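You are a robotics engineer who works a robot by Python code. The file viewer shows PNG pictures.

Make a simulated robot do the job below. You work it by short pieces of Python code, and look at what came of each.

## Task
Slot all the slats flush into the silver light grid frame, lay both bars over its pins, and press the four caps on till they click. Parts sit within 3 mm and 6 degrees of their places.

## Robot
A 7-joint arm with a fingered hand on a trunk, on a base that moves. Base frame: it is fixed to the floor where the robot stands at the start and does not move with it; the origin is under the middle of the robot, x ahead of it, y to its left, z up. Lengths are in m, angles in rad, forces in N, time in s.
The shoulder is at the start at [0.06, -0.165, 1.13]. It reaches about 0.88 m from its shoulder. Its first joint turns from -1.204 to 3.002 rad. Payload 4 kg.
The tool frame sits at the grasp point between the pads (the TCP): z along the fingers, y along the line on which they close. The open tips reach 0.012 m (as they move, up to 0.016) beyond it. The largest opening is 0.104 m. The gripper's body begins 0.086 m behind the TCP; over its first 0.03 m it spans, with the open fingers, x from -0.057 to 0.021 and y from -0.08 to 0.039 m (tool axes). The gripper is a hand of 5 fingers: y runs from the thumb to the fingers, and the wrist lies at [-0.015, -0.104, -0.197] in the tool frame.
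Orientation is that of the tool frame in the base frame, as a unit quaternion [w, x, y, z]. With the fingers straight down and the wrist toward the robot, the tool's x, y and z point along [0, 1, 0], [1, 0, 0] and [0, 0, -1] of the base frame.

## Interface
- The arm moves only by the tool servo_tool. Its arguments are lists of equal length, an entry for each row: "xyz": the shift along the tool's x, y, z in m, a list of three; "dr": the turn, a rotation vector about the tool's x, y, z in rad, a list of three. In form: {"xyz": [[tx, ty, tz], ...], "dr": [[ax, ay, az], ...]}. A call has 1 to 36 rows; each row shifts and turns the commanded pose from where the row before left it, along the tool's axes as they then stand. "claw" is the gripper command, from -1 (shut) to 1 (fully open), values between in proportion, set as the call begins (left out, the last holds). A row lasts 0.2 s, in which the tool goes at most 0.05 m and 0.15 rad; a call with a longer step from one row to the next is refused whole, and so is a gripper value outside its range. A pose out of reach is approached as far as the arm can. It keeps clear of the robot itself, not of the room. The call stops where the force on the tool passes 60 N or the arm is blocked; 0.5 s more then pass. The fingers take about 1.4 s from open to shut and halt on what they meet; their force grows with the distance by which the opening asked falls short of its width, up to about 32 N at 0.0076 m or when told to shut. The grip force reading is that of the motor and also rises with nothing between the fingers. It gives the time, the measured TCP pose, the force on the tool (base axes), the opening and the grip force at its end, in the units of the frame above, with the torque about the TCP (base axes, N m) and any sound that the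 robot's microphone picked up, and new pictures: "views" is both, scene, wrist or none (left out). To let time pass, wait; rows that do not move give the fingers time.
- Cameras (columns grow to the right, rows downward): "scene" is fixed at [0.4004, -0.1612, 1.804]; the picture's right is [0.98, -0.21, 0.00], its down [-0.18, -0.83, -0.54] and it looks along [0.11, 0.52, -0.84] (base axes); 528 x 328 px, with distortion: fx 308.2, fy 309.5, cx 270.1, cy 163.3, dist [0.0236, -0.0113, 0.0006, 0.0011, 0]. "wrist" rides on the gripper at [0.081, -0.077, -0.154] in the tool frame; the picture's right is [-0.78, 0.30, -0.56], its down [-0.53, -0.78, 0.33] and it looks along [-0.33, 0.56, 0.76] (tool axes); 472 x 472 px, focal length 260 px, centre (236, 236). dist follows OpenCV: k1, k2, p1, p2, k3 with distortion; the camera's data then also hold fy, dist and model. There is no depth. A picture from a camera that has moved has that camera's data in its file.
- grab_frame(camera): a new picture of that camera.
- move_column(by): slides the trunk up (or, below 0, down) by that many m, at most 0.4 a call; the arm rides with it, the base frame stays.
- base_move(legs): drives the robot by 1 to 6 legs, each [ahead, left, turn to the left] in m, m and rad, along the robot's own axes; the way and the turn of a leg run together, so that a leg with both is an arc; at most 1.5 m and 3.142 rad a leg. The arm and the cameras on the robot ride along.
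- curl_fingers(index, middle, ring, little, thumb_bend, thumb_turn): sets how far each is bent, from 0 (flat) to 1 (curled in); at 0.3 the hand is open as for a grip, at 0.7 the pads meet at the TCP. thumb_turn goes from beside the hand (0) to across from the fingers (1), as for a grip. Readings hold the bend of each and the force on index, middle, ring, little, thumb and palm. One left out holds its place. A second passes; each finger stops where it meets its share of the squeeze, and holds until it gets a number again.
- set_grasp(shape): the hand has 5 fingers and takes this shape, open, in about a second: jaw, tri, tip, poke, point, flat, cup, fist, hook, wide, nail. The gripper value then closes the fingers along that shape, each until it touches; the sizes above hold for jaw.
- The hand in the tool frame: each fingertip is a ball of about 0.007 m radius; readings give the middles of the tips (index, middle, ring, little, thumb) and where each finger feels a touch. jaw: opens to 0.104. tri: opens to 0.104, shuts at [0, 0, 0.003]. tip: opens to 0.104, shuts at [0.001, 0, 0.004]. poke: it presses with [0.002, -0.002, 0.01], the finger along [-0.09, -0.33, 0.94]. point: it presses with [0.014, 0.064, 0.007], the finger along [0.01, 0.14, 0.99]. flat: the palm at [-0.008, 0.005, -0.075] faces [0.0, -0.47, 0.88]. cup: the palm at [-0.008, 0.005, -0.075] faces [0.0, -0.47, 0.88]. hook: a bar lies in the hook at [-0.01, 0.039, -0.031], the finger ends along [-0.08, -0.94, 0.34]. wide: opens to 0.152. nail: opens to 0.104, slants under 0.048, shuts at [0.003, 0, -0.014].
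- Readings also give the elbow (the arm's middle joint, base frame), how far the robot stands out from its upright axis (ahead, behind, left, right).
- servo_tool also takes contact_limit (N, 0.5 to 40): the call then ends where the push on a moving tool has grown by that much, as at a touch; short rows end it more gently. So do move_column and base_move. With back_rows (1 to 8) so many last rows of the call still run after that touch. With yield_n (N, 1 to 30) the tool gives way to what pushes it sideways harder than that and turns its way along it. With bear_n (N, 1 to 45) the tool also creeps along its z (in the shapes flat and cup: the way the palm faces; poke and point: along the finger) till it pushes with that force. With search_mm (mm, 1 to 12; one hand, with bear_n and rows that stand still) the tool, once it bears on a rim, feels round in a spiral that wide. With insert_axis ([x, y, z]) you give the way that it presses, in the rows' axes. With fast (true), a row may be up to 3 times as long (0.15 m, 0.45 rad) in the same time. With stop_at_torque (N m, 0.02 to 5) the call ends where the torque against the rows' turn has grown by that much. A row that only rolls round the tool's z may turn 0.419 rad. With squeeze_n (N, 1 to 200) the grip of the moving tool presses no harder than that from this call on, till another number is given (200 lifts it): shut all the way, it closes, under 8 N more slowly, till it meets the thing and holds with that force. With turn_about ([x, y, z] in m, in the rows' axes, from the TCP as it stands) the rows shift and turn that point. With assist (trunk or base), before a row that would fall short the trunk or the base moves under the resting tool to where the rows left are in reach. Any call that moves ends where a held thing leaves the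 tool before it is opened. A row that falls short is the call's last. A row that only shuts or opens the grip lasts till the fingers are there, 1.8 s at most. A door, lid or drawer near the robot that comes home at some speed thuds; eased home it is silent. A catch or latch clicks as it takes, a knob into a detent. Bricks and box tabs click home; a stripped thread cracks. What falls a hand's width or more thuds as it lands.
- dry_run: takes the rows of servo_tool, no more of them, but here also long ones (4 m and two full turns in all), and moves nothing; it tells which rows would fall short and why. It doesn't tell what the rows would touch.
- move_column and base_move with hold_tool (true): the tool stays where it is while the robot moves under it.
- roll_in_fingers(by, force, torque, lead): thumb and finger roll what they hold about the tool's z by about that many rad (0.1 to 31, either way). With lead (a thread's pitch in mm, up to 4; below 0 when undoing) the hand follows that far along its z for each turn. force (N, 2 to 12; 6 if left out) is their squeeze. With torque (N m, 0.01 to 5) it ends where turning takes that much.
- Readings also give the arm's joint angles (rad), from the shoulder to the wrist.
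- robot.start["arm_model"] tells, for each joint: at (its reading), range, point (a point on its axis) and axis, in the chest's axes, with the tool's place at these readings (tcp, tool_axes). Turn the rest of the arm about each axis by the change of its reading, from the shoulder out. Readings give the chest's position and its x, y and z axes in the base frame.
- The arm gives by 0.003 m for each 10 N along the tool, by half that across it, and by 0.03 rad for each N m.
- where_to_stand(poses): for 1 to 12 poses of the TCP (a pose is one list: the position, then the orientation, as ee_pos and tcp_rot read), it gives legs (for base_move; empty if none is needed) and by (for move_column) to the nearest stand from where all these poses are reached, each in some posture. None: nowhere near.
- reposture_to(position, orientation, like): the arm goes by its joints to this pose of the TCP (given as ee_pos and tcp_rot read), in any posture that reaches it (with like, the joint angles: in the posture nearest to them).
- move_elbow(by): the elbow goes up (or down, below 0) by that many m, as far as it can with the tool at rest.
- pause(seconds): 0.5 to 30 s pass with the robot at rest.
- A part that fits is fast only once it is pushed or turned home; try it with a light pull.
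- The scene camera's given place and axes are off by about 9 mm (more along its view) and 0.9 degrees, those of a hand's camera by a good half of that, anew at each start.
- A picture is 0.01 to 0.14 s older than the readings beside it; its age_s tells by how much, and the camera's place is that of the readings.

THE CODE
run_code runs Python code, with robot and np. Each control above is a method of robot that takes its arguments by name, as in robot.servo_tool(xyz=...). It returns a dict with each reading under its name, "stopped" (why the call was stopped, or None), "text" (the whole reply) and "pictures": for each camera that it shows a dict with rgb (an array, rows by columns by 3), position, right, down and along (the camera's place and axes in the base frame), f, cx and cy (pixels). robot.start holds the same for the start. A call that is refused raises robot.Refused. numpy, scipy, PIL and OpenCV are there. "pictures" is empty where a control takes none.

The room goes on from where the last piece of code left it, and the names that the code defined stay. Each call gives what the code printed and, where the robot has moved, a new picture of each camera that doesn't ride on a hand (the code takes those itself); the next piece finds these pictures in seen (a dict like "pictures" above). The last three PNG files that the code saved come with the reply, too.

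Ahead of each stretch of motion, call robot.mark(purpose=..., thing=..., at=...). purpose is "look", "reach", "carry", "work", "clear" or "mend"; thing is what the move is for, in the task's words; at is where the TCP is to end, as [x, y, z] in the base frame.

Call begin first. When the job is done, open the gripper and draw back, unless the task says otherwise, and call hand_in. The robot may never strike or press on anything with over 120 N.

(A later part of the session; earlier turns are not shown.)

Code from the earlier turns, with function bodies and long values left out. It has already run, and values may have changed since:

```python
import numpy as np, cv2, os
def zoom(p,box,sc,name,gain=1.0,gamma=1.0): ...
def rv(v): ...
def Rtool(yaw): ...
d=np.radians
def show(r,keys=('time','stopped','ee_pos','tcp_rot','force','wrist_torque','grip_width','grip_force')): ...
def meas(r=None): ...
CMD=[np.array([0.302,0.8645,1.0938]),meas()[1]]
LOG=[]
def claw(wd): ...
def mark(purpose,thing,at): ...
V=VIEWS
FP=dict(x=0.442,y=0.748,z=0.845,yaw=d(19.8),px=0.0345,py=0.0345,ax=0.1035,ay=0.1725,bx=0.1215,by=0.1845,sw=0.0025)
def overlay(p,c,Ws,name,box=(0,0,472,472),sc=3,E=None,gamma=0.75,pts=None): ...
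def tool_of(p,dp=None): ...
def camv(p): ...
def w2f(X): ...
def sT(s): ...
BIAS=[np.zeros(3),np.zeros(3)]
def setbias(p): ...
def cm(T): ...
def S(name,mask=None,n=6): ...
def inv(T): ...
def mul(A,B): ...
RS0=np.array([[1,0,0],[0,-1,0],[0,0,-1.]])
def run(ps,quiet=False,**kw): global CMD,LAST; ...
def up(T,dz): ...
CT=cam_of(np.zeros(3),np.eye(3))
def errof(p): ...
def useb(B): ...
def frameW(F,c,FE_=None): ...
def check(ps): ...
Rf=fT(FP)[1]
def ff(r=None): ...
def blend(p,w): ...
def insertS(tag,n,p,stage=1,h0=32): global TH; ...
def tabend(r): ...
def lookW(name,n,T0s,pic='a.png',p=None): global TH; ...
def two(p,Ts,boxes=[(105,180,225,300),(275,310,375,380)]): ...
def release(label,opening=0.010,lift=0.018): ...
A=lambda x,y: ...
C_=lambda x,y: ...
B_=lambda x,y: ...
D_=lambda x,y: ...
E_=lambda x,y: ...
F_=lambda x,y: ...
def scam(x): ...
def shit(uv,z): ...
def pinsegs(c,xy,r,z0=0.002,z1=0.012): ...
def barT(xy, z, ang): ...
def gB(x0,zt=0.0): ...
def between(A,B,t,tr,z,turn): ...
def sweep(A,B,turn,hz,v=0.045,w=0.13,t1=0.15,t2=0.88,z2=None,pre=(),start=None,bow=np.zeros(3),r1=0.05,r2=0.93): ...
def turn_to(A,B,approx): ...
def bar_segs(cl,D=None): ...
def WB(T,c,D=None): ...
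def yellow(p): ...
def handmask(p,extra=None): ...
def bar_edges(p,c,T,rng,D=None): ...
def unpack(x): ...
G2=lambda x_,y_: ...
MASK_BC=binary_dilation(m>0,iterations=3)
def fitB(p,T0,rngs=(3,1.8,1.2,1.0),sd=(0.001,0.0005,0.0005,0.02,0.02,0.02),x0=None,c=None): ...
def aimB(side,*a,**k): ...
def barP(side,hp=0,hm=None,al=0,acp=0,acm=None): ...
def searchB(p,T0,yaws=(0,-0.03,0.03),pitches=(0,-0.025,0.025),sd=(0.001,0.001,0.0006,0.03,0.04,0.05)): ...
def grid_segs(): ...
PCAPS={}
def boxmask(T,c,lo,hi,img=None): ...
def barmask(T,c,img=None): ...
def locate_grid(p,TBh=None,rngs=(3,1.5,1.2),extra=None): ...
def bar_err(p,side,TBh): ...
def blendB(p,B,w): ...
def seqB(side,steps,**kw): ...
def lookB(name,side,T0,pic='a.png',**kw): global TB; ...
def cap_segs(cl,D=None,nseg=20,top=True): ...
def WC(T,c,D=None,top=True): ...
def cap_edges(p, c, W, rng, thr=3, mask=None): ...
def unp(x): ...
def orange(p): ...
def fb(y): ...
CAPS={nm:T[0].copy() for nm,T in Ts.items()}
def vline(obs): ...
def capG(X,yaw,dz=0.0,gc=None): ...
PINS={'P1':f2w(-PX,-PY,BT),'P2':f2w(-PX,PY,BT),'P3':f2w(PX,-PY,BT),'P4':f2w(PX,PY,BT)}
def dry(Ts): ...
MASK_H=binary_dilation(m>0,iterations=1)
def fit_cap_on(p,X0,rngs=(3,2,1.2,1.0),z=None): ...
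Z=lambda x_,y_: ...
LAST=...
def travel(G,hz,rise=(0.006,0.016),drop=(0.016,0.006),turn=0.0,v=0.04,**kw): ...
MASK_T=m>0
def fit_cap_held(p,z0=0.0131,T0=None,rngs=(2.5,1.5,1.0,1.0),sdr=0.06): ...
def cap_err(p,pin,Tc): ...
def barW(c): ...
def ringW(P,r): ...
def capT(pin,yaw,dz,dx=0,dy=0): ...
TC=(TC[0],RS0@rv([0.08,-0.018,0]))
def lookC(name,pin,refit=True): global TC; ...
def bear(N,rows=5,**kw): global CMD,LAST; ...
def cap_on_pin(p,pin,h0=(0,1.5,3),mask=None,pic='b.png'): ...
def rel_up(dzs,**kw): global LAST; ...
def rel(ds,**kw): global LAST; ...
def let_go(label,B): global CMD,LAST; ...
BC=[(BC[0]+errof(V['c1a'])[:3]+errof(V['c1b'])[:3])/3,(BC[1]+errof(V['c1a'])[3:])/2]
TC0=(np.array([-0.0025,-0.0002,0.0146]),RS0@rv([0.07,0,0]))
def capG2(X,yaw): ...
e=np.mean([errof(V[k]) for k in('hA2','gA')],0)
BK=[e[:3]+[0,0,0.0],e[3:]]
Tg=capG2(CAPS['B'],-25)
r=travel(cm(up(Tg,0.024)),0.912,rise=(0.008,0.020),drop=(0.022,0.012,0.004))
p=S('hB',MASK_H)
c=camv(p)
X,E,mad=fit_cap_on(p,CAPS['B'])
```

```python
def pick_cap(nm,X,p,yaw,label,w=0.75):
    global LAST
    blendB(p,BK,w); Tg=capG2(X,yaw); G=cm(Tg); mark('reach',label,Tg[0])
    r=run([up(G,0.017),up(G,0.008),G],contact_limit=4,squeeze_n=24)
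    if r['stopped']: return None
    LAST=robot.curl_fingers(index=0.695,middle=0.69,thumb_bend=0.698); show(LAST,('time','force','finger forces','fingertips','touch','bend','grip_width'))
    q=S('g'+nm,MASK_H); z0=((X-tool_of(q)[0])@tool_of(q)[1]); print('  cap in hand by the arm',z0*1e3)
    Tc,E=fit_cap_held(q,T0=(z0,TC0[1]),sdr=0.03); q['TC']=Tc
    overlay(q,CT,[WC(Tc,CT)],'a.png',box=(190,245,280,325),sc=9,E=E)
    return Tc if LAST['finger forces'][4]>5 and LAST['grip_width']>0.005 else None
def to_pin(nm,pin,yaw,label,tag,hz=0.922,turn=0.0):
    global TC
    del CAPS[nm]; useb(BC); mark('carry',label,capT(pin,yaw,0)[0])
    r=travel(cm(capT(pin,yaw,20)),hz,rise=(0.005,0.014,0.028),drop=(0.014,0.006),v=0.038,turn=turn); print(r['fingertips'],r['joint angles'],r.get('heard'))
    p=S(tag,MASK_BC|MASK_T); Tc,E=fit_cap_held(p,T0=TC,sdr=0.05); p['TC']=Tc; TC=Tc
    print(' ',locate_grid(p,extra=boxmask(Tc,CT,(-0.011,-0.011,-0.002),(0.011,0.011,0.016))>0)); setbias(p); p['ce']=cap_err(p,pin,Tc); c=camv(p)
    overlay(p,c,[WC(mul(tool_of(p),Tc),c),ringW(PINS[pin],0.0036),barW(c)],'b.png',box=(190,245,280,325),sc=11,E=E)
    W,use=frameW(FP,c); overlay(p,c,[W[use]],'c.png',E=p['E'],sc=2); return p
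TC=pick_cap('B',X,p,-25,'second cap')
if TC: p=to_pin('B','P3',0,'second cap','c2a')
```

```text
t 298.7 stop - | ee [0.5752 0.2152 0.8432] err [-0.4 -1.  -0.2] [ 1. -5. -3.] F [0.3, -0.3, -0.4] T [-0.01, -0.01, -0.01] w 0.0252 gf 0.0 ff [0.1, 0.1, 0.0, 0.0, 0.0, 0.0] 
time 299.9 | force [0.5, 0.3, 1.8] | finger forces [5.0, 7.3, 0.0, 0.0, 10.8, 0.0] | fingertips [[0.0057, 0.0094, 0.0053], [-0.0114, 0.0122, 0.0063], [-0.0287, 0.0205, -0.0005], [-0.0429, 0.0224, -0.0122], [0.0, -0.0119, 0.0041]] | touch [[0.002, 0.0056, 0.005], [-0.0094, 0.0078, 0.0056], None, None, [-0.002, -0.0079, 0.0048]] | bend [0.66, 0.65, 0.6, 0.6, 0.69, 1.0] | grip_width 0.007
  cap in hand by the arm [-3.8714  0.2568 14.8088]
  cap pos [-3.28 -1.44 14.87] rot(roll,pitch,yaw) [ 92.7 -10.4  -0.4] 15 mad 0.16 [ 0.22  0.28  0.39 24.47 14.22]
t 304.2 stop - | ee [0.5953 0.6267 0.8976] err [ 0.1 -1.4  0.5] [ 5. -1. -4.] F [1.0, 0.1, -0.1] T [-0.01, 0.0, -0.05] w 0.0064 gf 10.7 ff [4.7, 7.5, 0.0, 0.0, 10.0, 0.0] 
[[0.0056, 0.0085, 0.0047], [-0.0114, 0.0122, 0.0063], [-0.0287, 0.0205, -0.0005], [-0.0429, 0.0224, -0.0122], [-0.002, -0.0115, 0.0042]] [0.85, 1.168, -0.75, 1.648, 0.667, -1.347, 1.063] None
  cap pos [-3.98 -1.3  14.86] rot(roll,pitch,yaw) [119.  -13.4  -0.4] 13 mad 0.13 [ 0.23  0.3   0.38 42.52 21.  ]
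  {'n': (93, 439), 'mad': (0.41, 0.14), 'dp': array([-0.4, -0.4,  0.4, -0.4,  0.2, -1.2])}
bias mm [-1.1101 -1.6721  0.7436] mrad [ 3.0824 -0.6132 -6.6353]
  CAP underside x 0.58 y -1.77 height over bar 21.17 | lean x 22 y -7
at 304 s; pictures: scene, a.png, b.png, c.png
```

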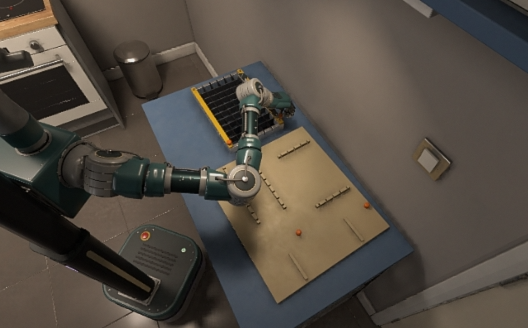

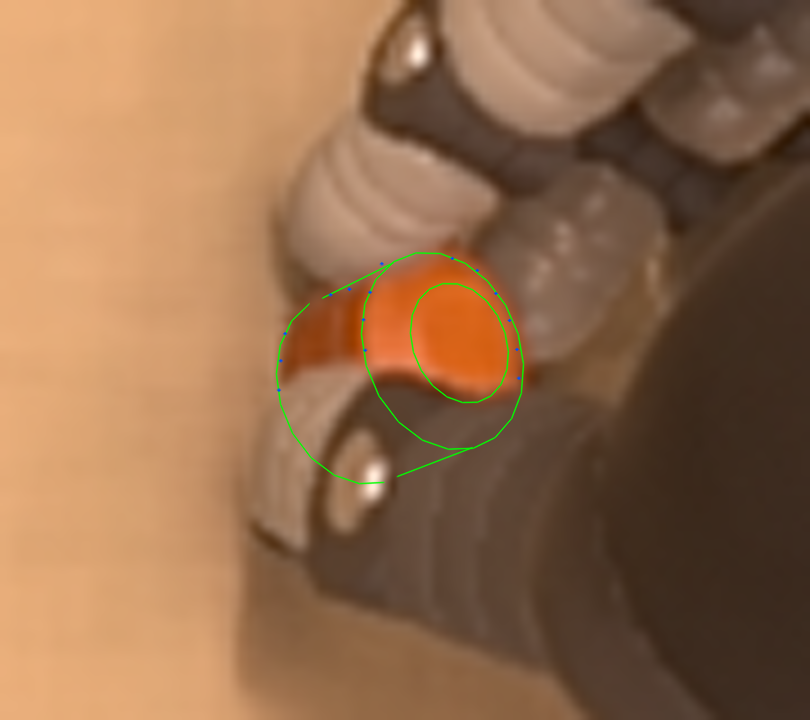

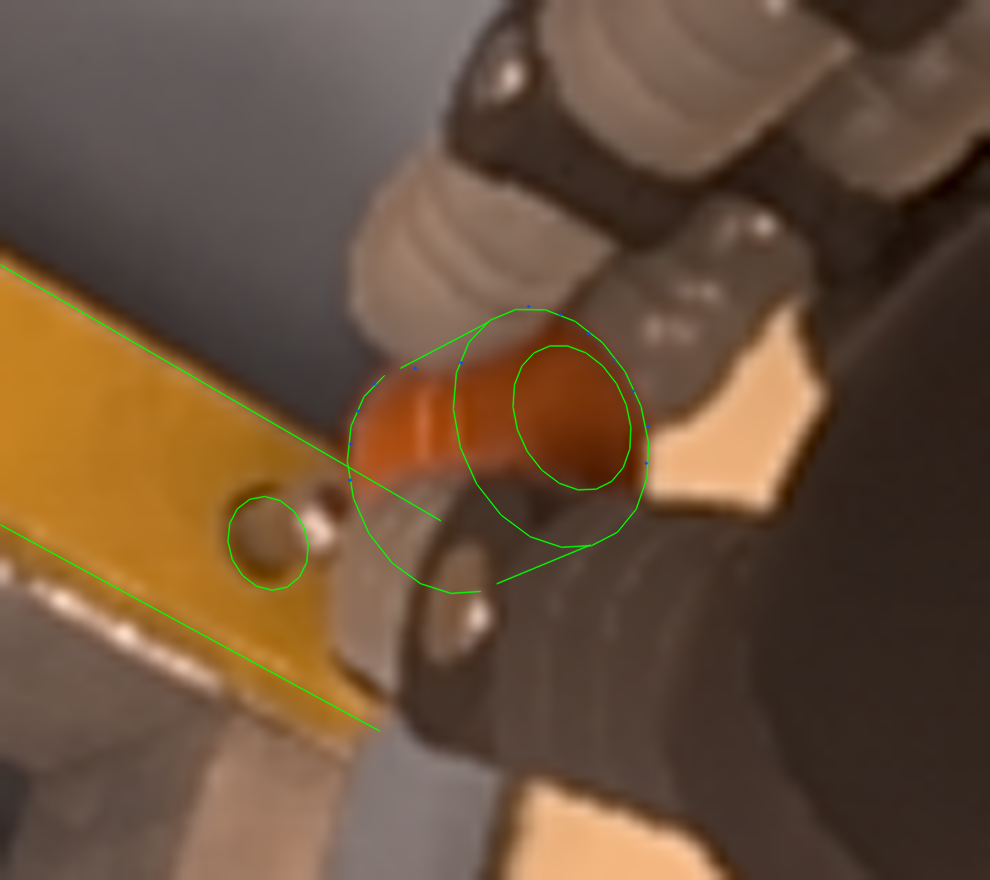

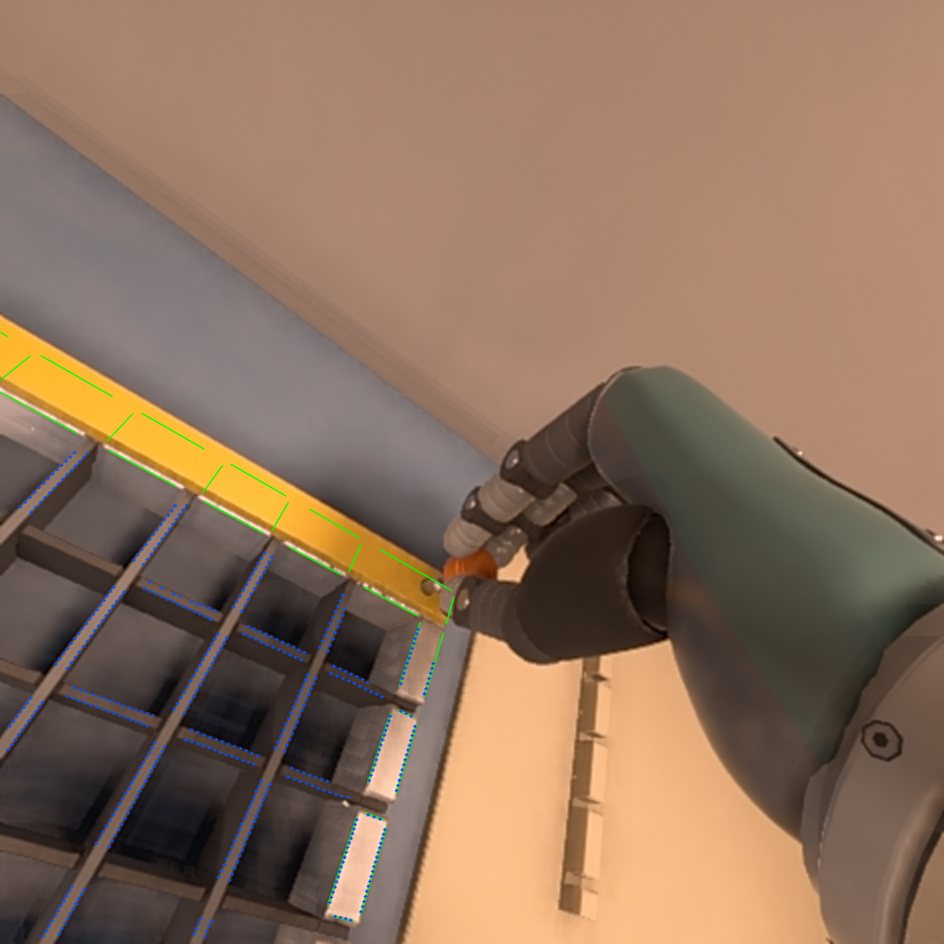

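```python
def seat_cap(pin,yaw,p,label,tag,N=15):
    e=errof(p); BIAS[0]=0.75*e[:3]+0.25*BC[0]; BIAS[1]=0.7*e[3:]+0.3*BC[1]; BC[0]=0.6*BC[0]+0.4*e[:3]; BC[1]=0.6*BC[1]+0.4*e[3:]
    r=run([cm(capT(pin,yaw,z)) for z in(14,10.5,7.5,5,2.3)],contact_limit=5); print(ff(),r.get('heard'))
    q=lookC(tag+'b',pin)
    if q['ce'][2]>4.5 or np.abs(q['ce'][:2]).max()>1.5: print('CHECK'); return False
    mark('work',label,capT(pin,yaw,0)[0]); m0=meas()[0]
    global LAST
    LAST=robot.servo_tool(xyz=[[0,0,0]]*5,dr=[[0,0,0]]*5,bear_n=N); show(LAST,('time','force','finger forces','touch')); print('moved',(meas()[0]-m0)*1e3,'HEARD',LAST.get('heard'),LAST['stopped'])
    return bool(LAST.get('heard') or r.get('heard'))
TC=(TC[0],RS0@rv([0.105,-0.012,0]))
ok=seat_cap('P3',0,p,'second cap','c2'); print(ok)
p=lookC('c2c','P3'); cap_on_pin(p,'P3')
```

```text
t 305.6 stop - | ee [0.5926 0.6291 0.8791] err [-1.5 -0.2  0.6] [3. 1. 2.] F [0.4, 2.3, 1.6] T [-0.01, 0.01, 0.01] w 0.0064 gf 11.8 ff [5.5, 7.5, 0.1, 0.0, 10.1, 0.0] 
[1.2 2.2 1.7] None
  cap pos [-4.24 -1.12 14.87] rot(roll,pitch,yaw) [122.4   3.3   0.9] 12 mad 0.23 [ 0.28  0.33  0.38 35.19 34.88]
  {'n': (86, 415), 'mad': (0.52, 0.15), 'dp': array([-0.5, -0.9,  0.3, -0.4,  0. , -1.4])}
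  CAP underside x -0.59 y 0.48 height over bar 2.70 | lean x 18 y 14
  err [-2.3 -1.   0.8  2.4  1.6  0.5]
time 306.8 | force [-4.1, 0.7, 13.3] | finger forces [6.0, 7.4, 0.1, 0.0, 13.0, 0.1] | touch [[0.002, 0.0046, 0.0036], [-0.0089, 0.0084, 0.0049], None, None, [-0.0035, -0.0071, 0.0032]]
moved [ 1.2 -0.1 -3.1] HEARD snap None
True
  cap pos [-5.49 -0.61 14.78] rot(roll,pitch,yaw) [100.3  38.3   2.6] 12 mad 0.14 [ 0.24  0.32  0.38 36.6  19.45]
  {'n': (84, 439), 'mad': (0.51, 0.14), 'dp': array([-1.3, -0.1,  0. ,  0.2, -0.1, -2. ])}
  CAP underside x 0.67 y -0.25 height over bar -0.32 | lean x -11 y 44
  err [-1.8 -0.4 -2.3  9.  -3.6  0.2]
  on pin P3 [ 0.07  0.13  0.24 -0.3  -0.08] inliers 9 9 sd 0.33
at 307 s; pictures: scene, b.png
```

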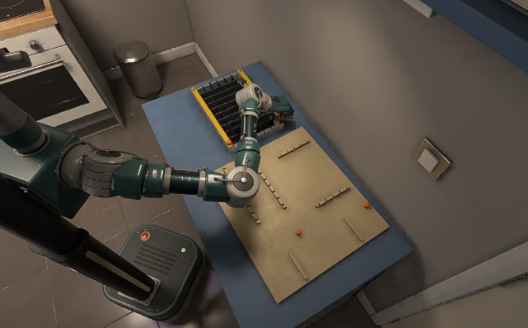

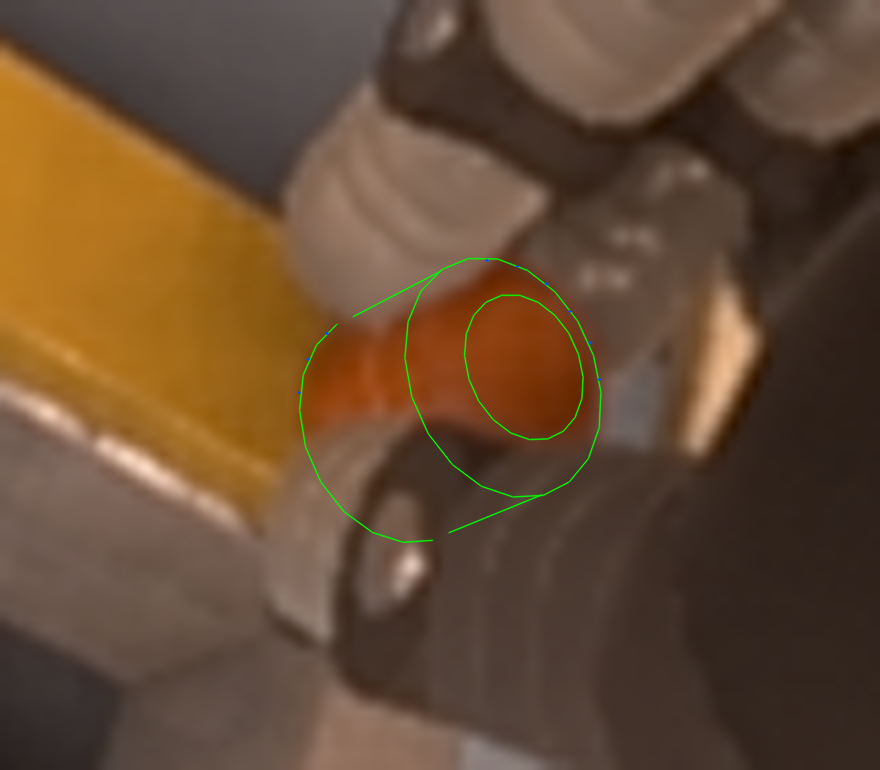

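```python
def pull_check(label):
    F=np.array(LAST['force']); tot=(F[2]+3.2)/1.7; lat=F[:2]/2.2
    mark('work',label,meas()[0]+[0,0,0.002])
    r=rel([(*(lat*0.4),tot*0.4),(*(lat*0.4),tot*0.35),(*(lat*0.2),tot*0.25),(0,0,0),(0,0,0)]); return r
r=pull_check('second cap')
p=lookC('c2d','P3'); cap_on_pin(p,'P3')
```

```text
t 308.3 None moved [-1.1 -1.1  1.8] F [0.2, 0.3, 0.5] [1.02, 2.28, 0.95] ff [0.1, 7.2, 0.0, 0.0, 7.2, 0.0] None
  cap pos [-3.94 -0.08 14.88] rot(roll,pitch,yaw) [103.6 -19.7  -0.4] 17 mad 0.13 [ 0.23  0.29  0.38 29.08 15.88]
  {'n': (82, 429), 'mad': (0.49, 0.14), 'dp': array([-0.6, -0.6, -0.4, -0.8, -0.4, -1.1])}
  CAP underside x -0.33 y 0.32 height over bar 0.90 | lean x -0 y -7
  err [-2.8 -1.7 -1.1  0.7  1.3 -0.5]
  on pin P3 [-0.05  0.    0.4   2.83 -3.02] inliers 16 17 sd 0.33
at 308 s; pictures: scene, b.png
```

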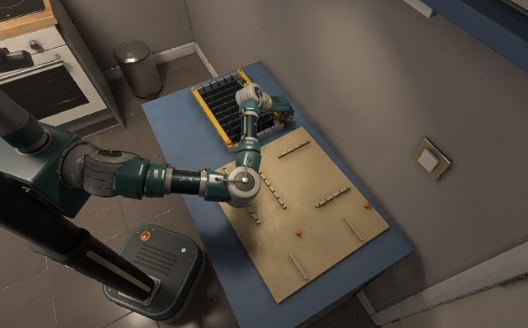

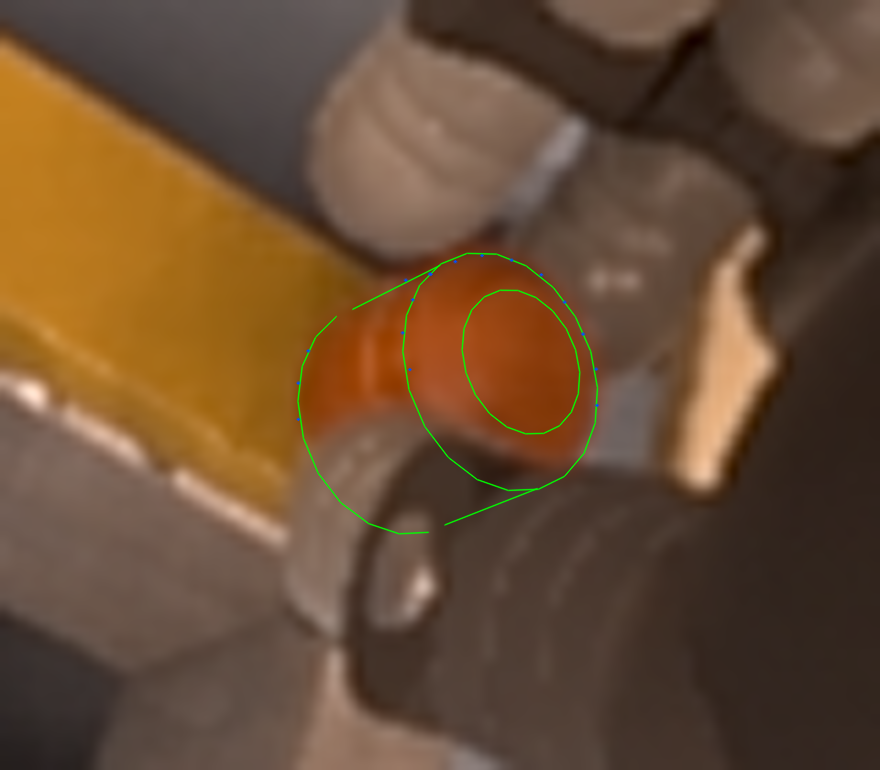

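```python
r=rel([(0,0,1.3),(0,0,1.3),(0,0,0),(0,0,0)]); print(r['fingertips'],r.get('touch'))
p=lookC('c2e','P3'); cap_on_pin(p,'P3')
```

```text
t 309.6 None moved [-1.4  1.5  1.2] F [0.9, -0.1, -2.9] [1.46, 0.9, -2.64] ff [3.6, 7.4, 0.0, 0.0, 9.2, 0.0] None
[[0.0058, 0.0089, 0.0045], [-0.011, 0.0134, 0.0072], [-0.0287, 0.0205, -0.0005], [-0.0429, 0.0224, -0.0122], [-0.0025, -0.0112, 0.0032]] [[0.0023, 0.0066, 0.005], [-0.0092, 0.0095, 0.0054], None, None, [-0.0033, -0.0067, 0.005]]
  cap pos [-3.98 -1.7  14.86] rot(roll,pitch,yaw) [ 60.5 -53.9  -2.5] 14 mad 0.19 [ 0.25  0.31  0.38 33.98 27.29]
  {'n': (83, 416), 'mad': (0.46, 0.13), 'dp': array([-0.3, -0.7,  0.1, -0.8, -0.4, -0.6])}
  CAP underside x -2.15 y 1.17 height over bar 2.29 | lean x -41 y -42
  err [-3.3 -0.9  0.5 -0.1  3.2 -0.7]
  on pin P3 [ 0.12  0.14  0.28 -4.51  3.42] inliers 12 12 sd 0.33
at 310 s; pictures: scene, b.png
```

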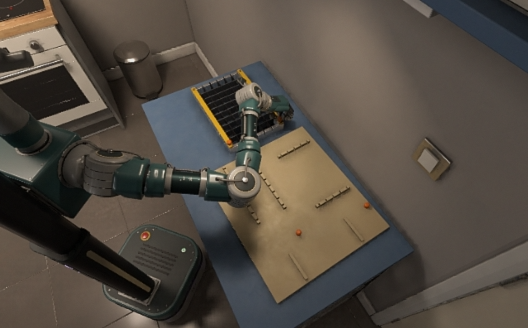

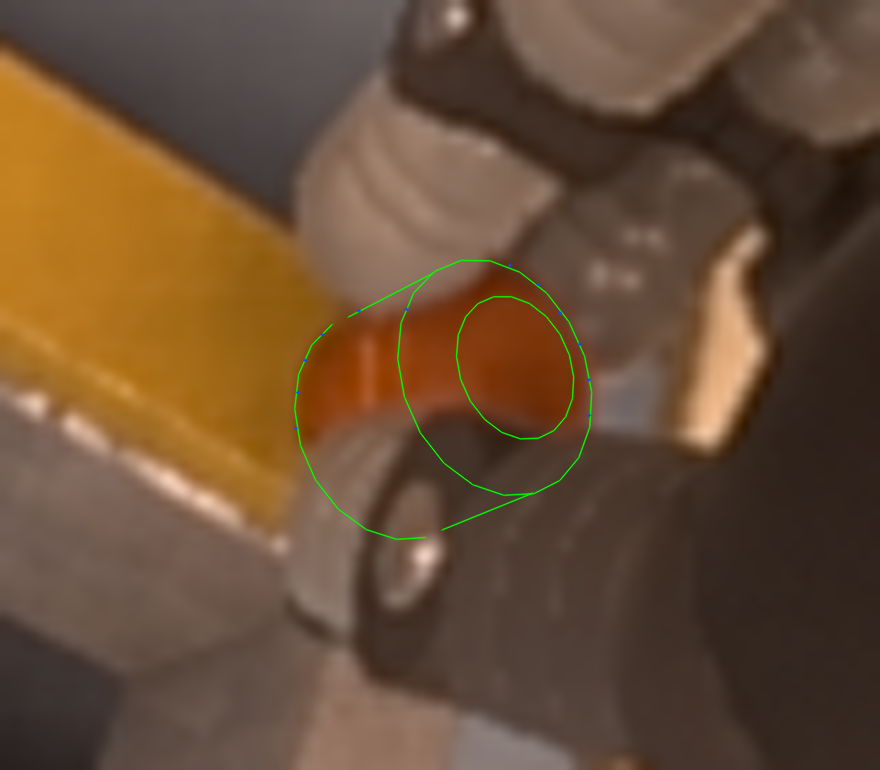

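```python
p=let_go('second cap',BC); cap_on_pin(p,'P3',mask=np.zeros((472,472),bool)); V['c2f']=p
PCAPS['P3']=(PINS['P3']+[0,0,0.015],Rf)
def travel(G,hz,rise=(0.006,0.016),drop=(0.016,0.006),turn=0.0,v=0.04,off0=(0,0,0),off1=(0,0,0),**kw):
    c0=(CMD[0].copy(),CMD[1].copy()); o0=Rf@np.array(off0,float); o1=Rf@np.array(off1,float)
    U0=lambda z:(c0[0]+[0,0,z]+o0*(z/rise[-1])**2,c0[1]); U1=lambda z:(G[0]+[0,0,z]+o1*z/drop[0],G[1]); a=U0(rise[-1]); b=U1(drop[0])
    ps=sweep(a,b,turn_to(a,b,turn),hz,v=v,pre=[U0(z) for z in rise],t1=0.14,t2=0.86,r1=0.08,r2=0.9)+[U1(z) for z in drop[1:]]+[G]
    t=check(ps); assert t.startswith('every') and len(ps)<=36,(t,len(ps))
    return run(ps,**kw)
useb(BK); Tg=capG2(CAPS['D'],-52); mark('reach','third cap',Tg[0])
r=travel(cm(up(Tg,0.024)),0.912,rise=(0.008,0.020),drop=(0.022,0.012,0.004),off1=(-0.018,0,0),v=0.036); print(r['joint angles'],r.get('heard'),r.get('touch'))
p=S('hD',MASK_H); c=camv(p); X,E,mad=fit_cap_on(p,CAPS['D']); print(w2f(X)*1e3,w2f(CAPS['D'])*1e3,len(E),mad, (X-tool_of(p)[0])@tool_of(p)[1]*1e3)
overlay(p,c,[WC((X,np.eye(3)),c)],'a.png',box=(190,220,310,340),sc=7,E=E); zoom(p,(0,0,472,472),2,'c.png')
```

```text
time 310.7 | force [-0.3, -0.5, -0.2] | finger forces [0.0, 0.0, 0.1, 0.0, 0.0, 0.0] | grip_width 0.0247
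{'n': (84, 439), 'mad': (0.47, 0.13), 'dp': array([-0.4,  0. ,  0.4, -0.2,  0.1, -1.2])}
  on pin P3 [ 0.08  0.09  0.49 -1.44  9.45] inliers 23 32 sd 0.33
t 315.5 stop - | ee [0.8093 0.2252 0.8684] err [-1.2  0.4  0.4] [-2.  3.  0.] F [1.3, 0.6, 0.8] T [0.0, -0.04, 0.01] w 0.0256 gf 0.0 ff [0.0, 0.0, 0.0, 0.1, 0.0, 0.1] 
[0.663, 1.428, -0.668, 0.777, 0.867, -1.082, 1.08] None None
[ 178.7176 -616.7441  -25.546 ] [ 177.3   -616.7    -25.546] 29 0.17 [-1.787   0.2522 40.3382]
at 316 s; pictures: scene, b.png, a.png, c.png
```

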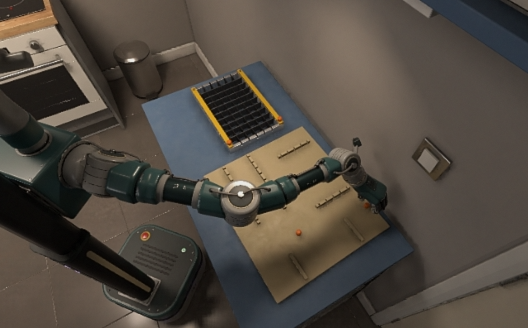

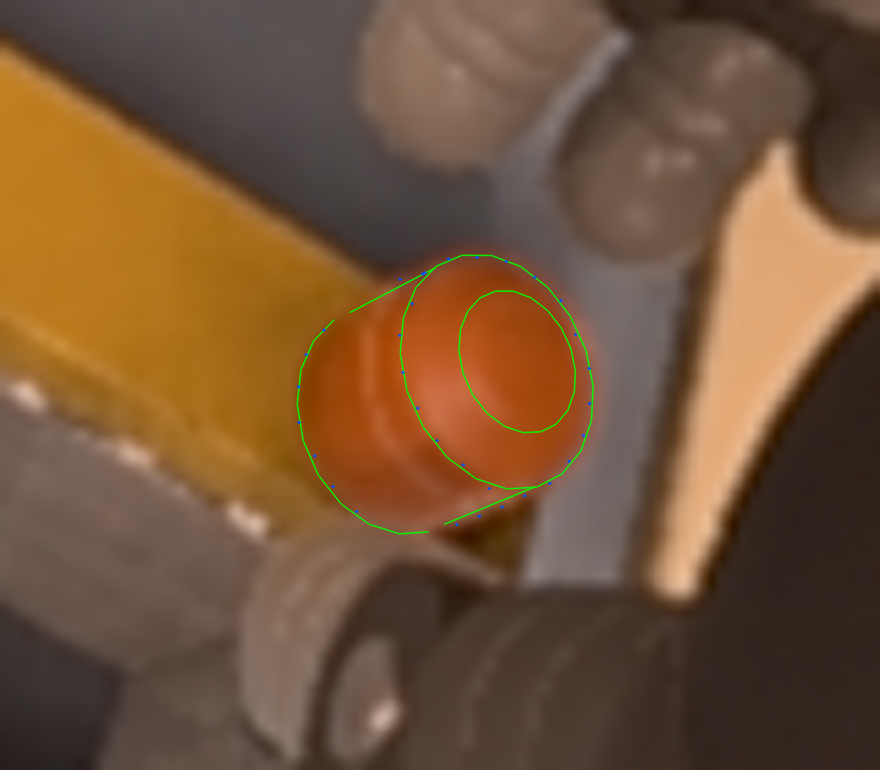

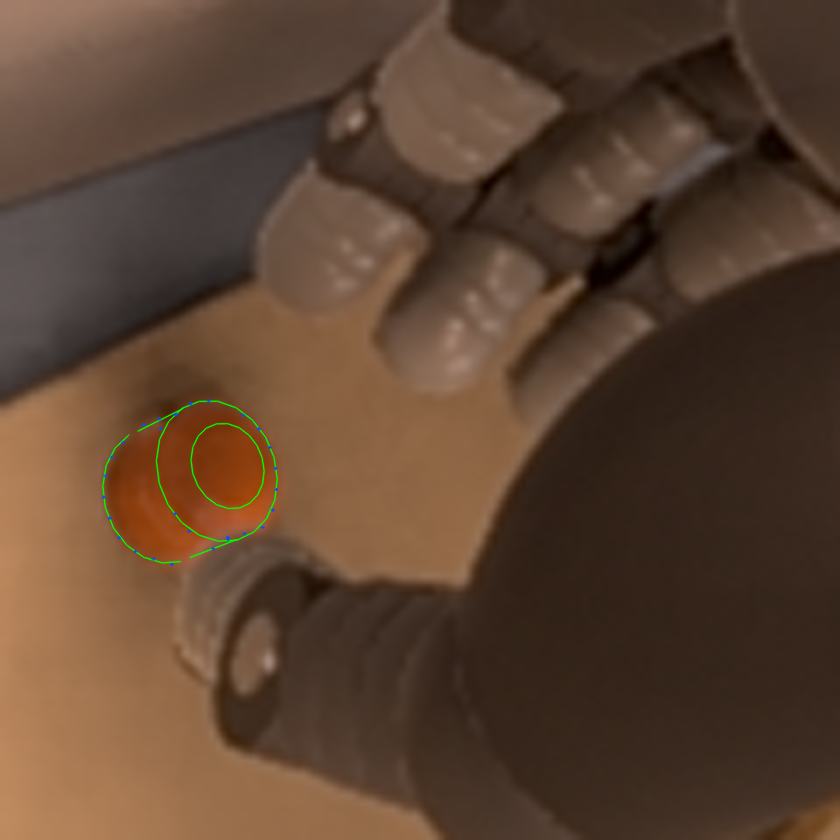

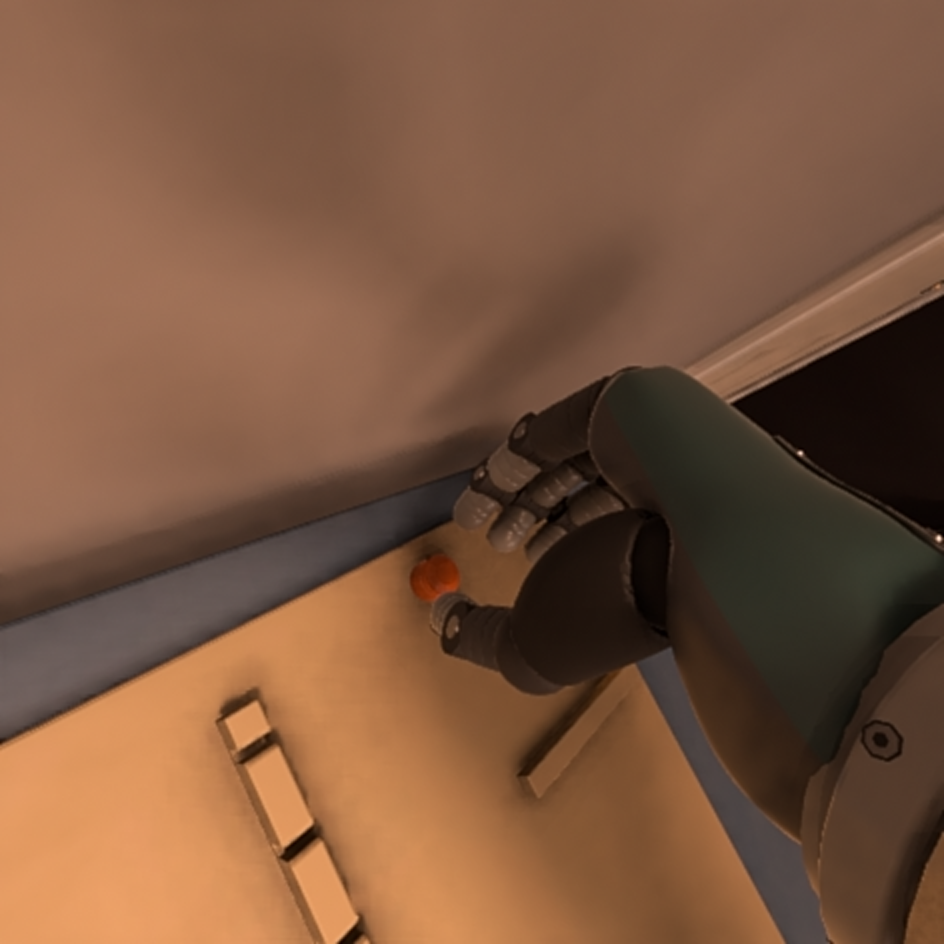

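```python
TC=pick_cap('D',X,p,-52,'third cap'); print(TC)
```

```text
t 316.9 stop - | ee [0.8109 0.2227 0.8437] err [-1.6 -1.7  1. ] [-4.  6.  1.] F [0.7, 0.5, -0.2] T [0.01, -0.01, -0.01] w 0.0256 gf 0.0 ff [0.1, 0.0, 0.1, 0.0, 0.0, 0.1] 
time 318.1 | force [0.7, 0.4, 1.9] | finger forces [5.6, 6.1, 0.1, 0.0, 9.3, 0.0] | fingertips [[0.0055, 0.0112, 0.0056], [-0.0105, 0.0111, 0.0046], [-0.028, 0.0202, -0.0006], [-0.0431, 0.0227, -0.0123], [-0.0006, -0.0133, 0.0038]] | touch [[0.0022, 0.0067, 0.0048], [-0.0077, 0.007, 0.0053], None, None, [-0.0006, -0.0068, 0.0054]] | bend [0.64, 0.66, 0.6, 0.6, 0.69, 1.0] | grip_width 0.0099
  cap in hand by the arm [-0.1948 -0.3496 16.7094]
  cap pos [-1.53 -0.58 16.65] rot(roll,pitch,yaw) [ 49.6 -10.1  -0.4] 17 mad 0.25 [ 0.23  0.28  0.39 27.11 22.82]
(array([-0.0015, -0.0006,  0.0166]), array([[ 0.9999,  0.0001, -0.0101],
       [ 0.0006, -0.9988,  0.0495],
       [-0.01  , -0.0496, -0.9987]]))
at 318 s; pictures: scene, a.png
```

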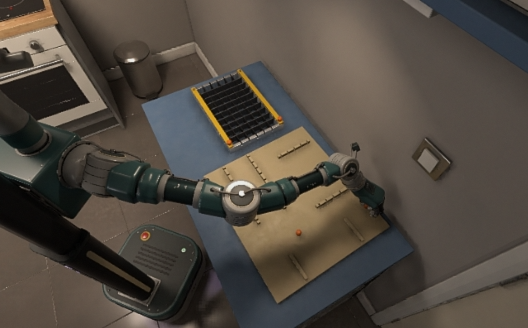

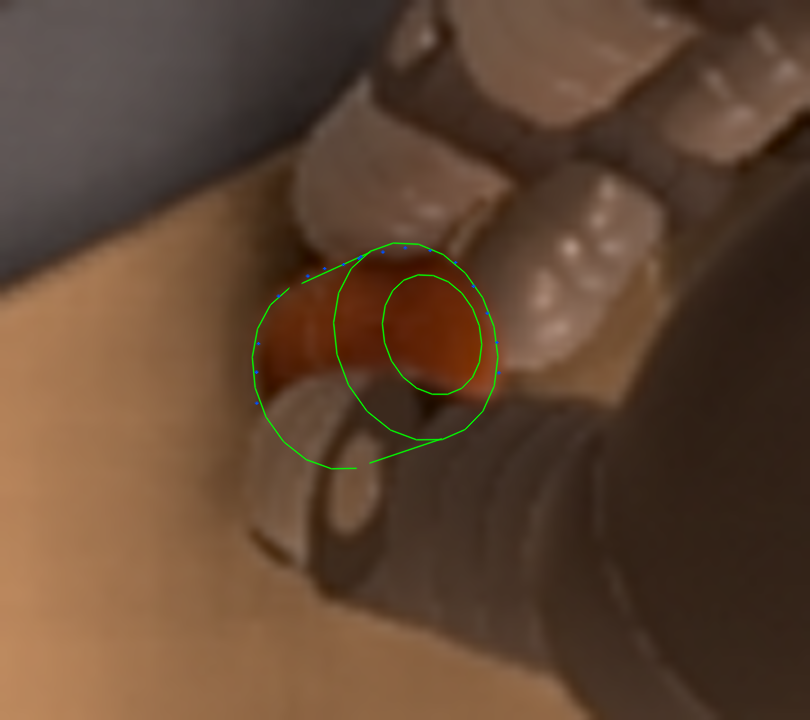

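```python
def to_pin(nm,pin,yaw,label,tag,hz=0.922,turn=0.0,off0=(0,0,0)):
    global TC
    useb(BC); mark('carry',label,capT(pin,yaw,0)[0])
    r=travel(cm(capT(pin,yaw,20)),hz,rise=(0.005,0.014,0.028),drop=(0.014,0.006),v=0.038,turn=turn,off0=off0); del CAPS[nm]; print(r['fingertips'],r['joint angles'],r.get('heard'))
    p=S(tag,MASK_BC|MASK_T); Tc,E=fit_cap_held(p,T0=TC,sdr=0.05); p['TC']=Tc; TC=Tc
    print(' ',locate_grid(p,extra=boxmask(Tc,CT,(-0.011,-0.011,-0.002),(0.011,0.011,0.016))>0)); setbias(p); p['ce']=cap_err(p,pin,Tc); c=camv(p)
    overlay(p,c,[WC(mul(tool_of(p),Tc),c),ringW(PINS[pin],0.0036),barW(c)],'b.png',box=(190,245,280,325),sc=11,E=E)
    W,use=frameW(FP,c); overlay(p,c,[W[use]],'c.png',E=p['E'],sc=2); return p
# plan only
Bs=[BIAS[0].copy(),BIAS[1].copy()]
useb(BC); G=cm(capT('P4',20,20))
rise=(0.005,0.014,0.028); drop=(0.014,0.006); off0=(-0.018,0,0)
c0=(CMD[0].copy(),CMD[1].copy()); o0=Rf@np.array(off0,float)
U0=lambda z:(c0[0]+[0,0,z]+o0*(z/rise[-1])**2,c0[1]); U1=lambda z:(G[0]+[0,0,z],G[1]); a=U0(rise[-1]); b=U1(drop[0])
ps=sweep(a,b,turn_to(a,b,0.0),0.922,v=0.038,pre=[U0(z) for z in rise],t1=0.14,t2=0.86,r1=0.08,r2=0.9)+[U1(z) for z in drop[1:]]+[G]
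print(len(ps),check(ps))
pts=np.array([[0.024,0.045,-0.04],[-0.058,0.05,-0.04],[0,0.05,-0.05],[0.11,-0.077,-0.154],[0.024,0.04,-0.129],[-0.058,0.04,-0.129]])
for q in ps:
    f=w2f(q[0]); fx=max(w2f(q[0]+q[1]@v)[0] for v in pts)
    print(np.round(f,3),np.round(fx,3))
for z in (14,5,0,-3): print(check([cm(capT('P4',20,z))]))
```

```text
27 every row is in reach
fingertips at the last pose, as now bent (base frame): [[0.489, 0.95, 0.893], [0.499, 0.937, 0.893], [0.517, 0.929, 0.9], [0.528, 0.919, 0.912], [0.474, 0.93, 0.894]]
[ 0.181 -0.615 -0.006] 0.226
[ 0.177 -0.615  0.003] 0.222
[ 0.164 -0.615  0.017] 0.208
[ 0.162 -0.595  0.03 ] 0.207
[ 0.16  -0.561  0.051] 0.205
[ 0.158 -0.526  0.066] 0.204
[ 0.155 -0.49   0.068] 0.202
[ 0.153 -0.453  0.068] 0.201
[ 0.15  -0.415  0.068] 0.199
[ 0.148 -0.376  0.068] 0.197
[ 0.145 -0.338  0.068] 0.194
[ 0.143 -0.299  0.068] 0.191
[ 0.14  -0.26   0.068] 0.188
[ 0.138 -0.222  0.068] 0.185
[ 0.135 -0.184  0.068] 0.181
[ 0.133 -0.145  0.068] 0.179
[ 0.13  -0.107  0.068] 0.177
[ 0.128 -0.069  0.068] 0.178
[ 0.125 -0.031  0.068] 0.18
[0.123 0.007 0.068] 0.181
[0.12  0.046 0.068] 0.182
[0.118 0.084 0.067] 0.182
[0.115 0.122 0.064] 0.18
[0.113 0.152 0.06 ] 0.178
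[0.112 0.167 0.059] 0.177
[0.112 0.167 0.051] 0.177
[0.112 0.167 0.045] 0.177
every row is in reach
fingertips at the last pose, as now bent (base frame): [[0.489, 0.949, 0.887], [0.5, 0.936, 0.887], [0.517, 0.929, 0.894], [0.528, 0.919, 0.906], [0.474, 0.929, 0.888]]
every row is in reach
fingertips at the last pose, as now bent (base frame): [[0.489, 0.949, 0.878], [0.5, 0.936, 0.878], [0.517, 0.929, 0.885], [0.528, 0.919, 0.897], [0.474, 0.929, 0.879]]
every row is in reach
fingertips at the last pose, as now bent (base frame): [[0.489, 0.949, 0.873], [0.5, 0.936, 0.873], [0.517, 0.929, 0.88], [0.528, 0.919, 0.892], [0.474, 0.929, 0.874]]
every row is in reach
fingertips at the last pose, as now bent (base frame): [[0.489, 0.949, 0.87], [0.5, 0.936, 0.87], [0.517, 0.929, 0.877], [0.528, 0.919, 0.889], [0.474, 0.929, 0.871]]
at 318 s; pictures: scene
```

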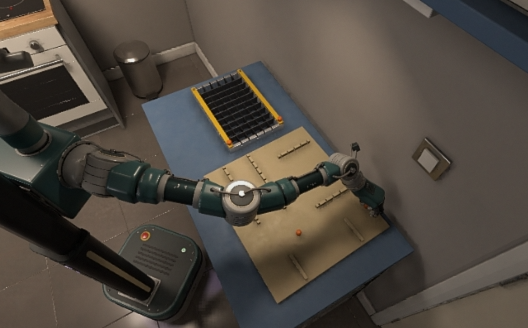

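```python
p=to_pin('D','P4',20,'third cap','c3a',off0=(-0.018,0,0))
```

```text
t 324.0 stop - | ee [0.4835 0.9392 0.8986] err [0.2 1.7 0.2] [ 2. -2. -6.] F [-0.6, 0.0, -0.2] T [0.03, -0.01, -0.02] w 0.0099 gf 9.5 ff [4.9, 6.0, 0.1, 0.1, 8.7, 0.0] 
[[0.0058, 0.0099, 0.0051], [-0.0105, 0.0111, 0.0046], [-0.028, 0.0202, -0.0006], [-0.0431, 0.0227, -0.0123], [-0.0029, -0.0127, 0.0036]] [1.283, 0.309, -0.888, 0.778, 0.506, -1.206, 0.693] None
  cap pos [-3.07 -1.62 16.71] rot(roll,pitch,yaw) [25.7 33.4  0.6] 17 mad 0.27 [ 0.25  0.27  0.39 39.81 32.39]
  {'n': (141, 397), 'mad': (0.09, 0.21), 'dp': array([-0.3,  0.1,  1.2,  0. ,  0.8, -1.7])}
bias mm [0.2052 1.9351 1.6075] mrad [ 2.0785 -0.7398 -8.0849]
  CAP underside x 2.27 y 0.50 height over bar 21.46 | lean x -40 y 31
at 324 s; pictures: scene, b.png, c.png
```

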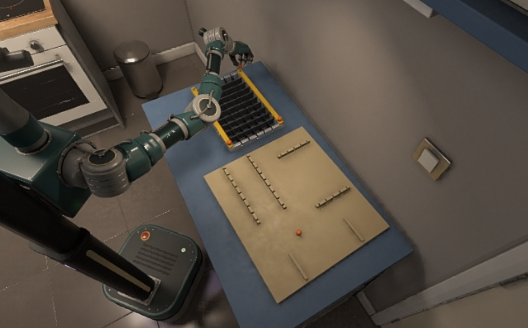

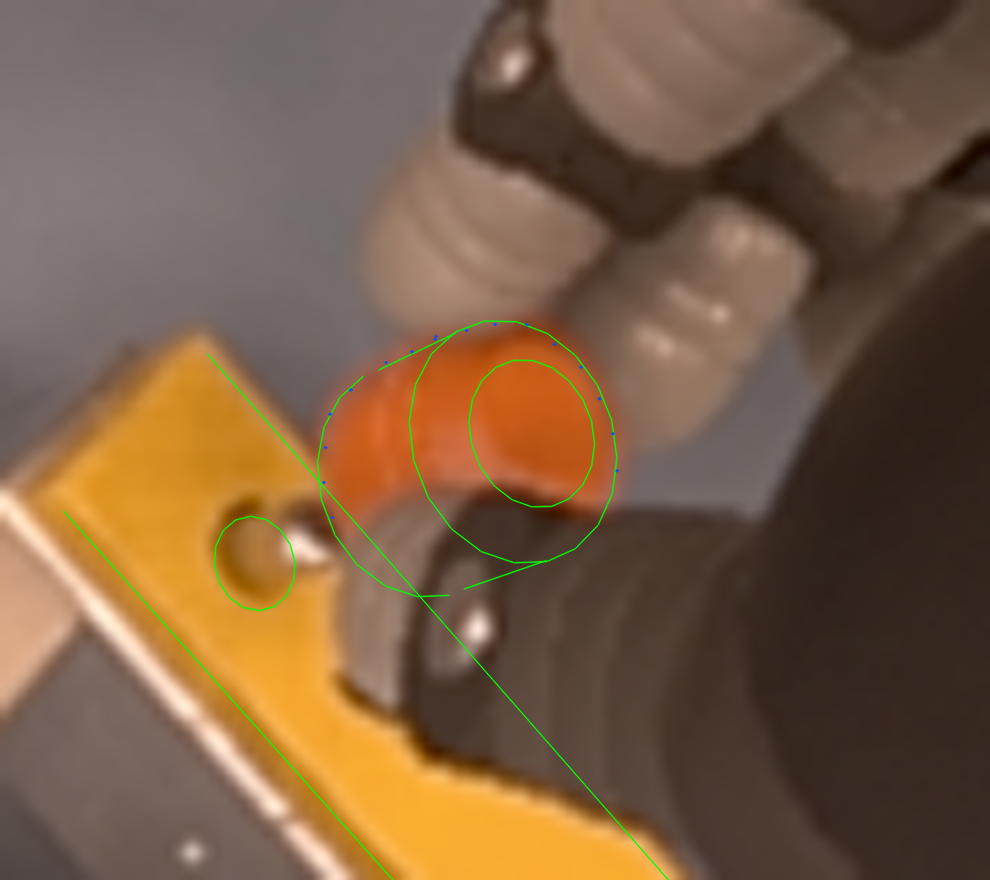

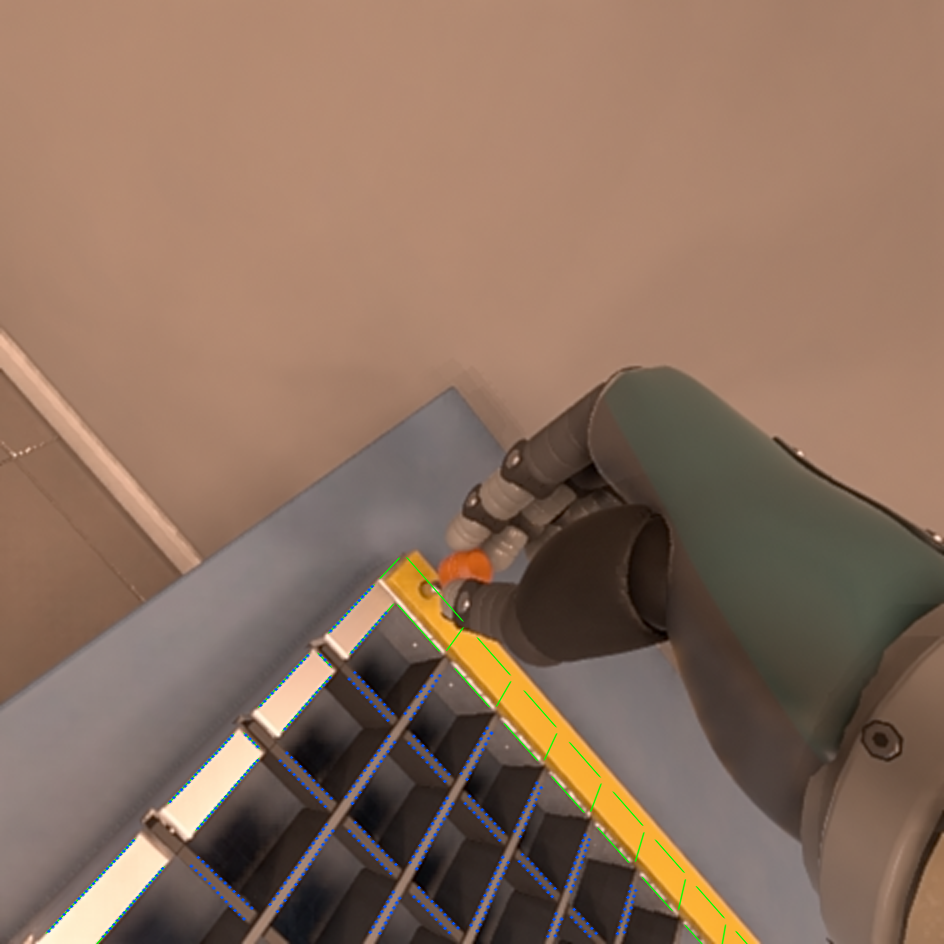

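```python
c=camv(p)
zoom(p,(200,280,240,310),24,'a.png')
overlay(p,c,[ringW(PINS['P4'],0.0025),ringW(PINS['P4']+[0,0,0.009],0.002),ringW(PINS['P4']+[0,0,0.005],0.0025)],'b.png',box=(200,280,240,310),sc=24)
```

```text
at 324 s; pictures: a.png, b.png
```

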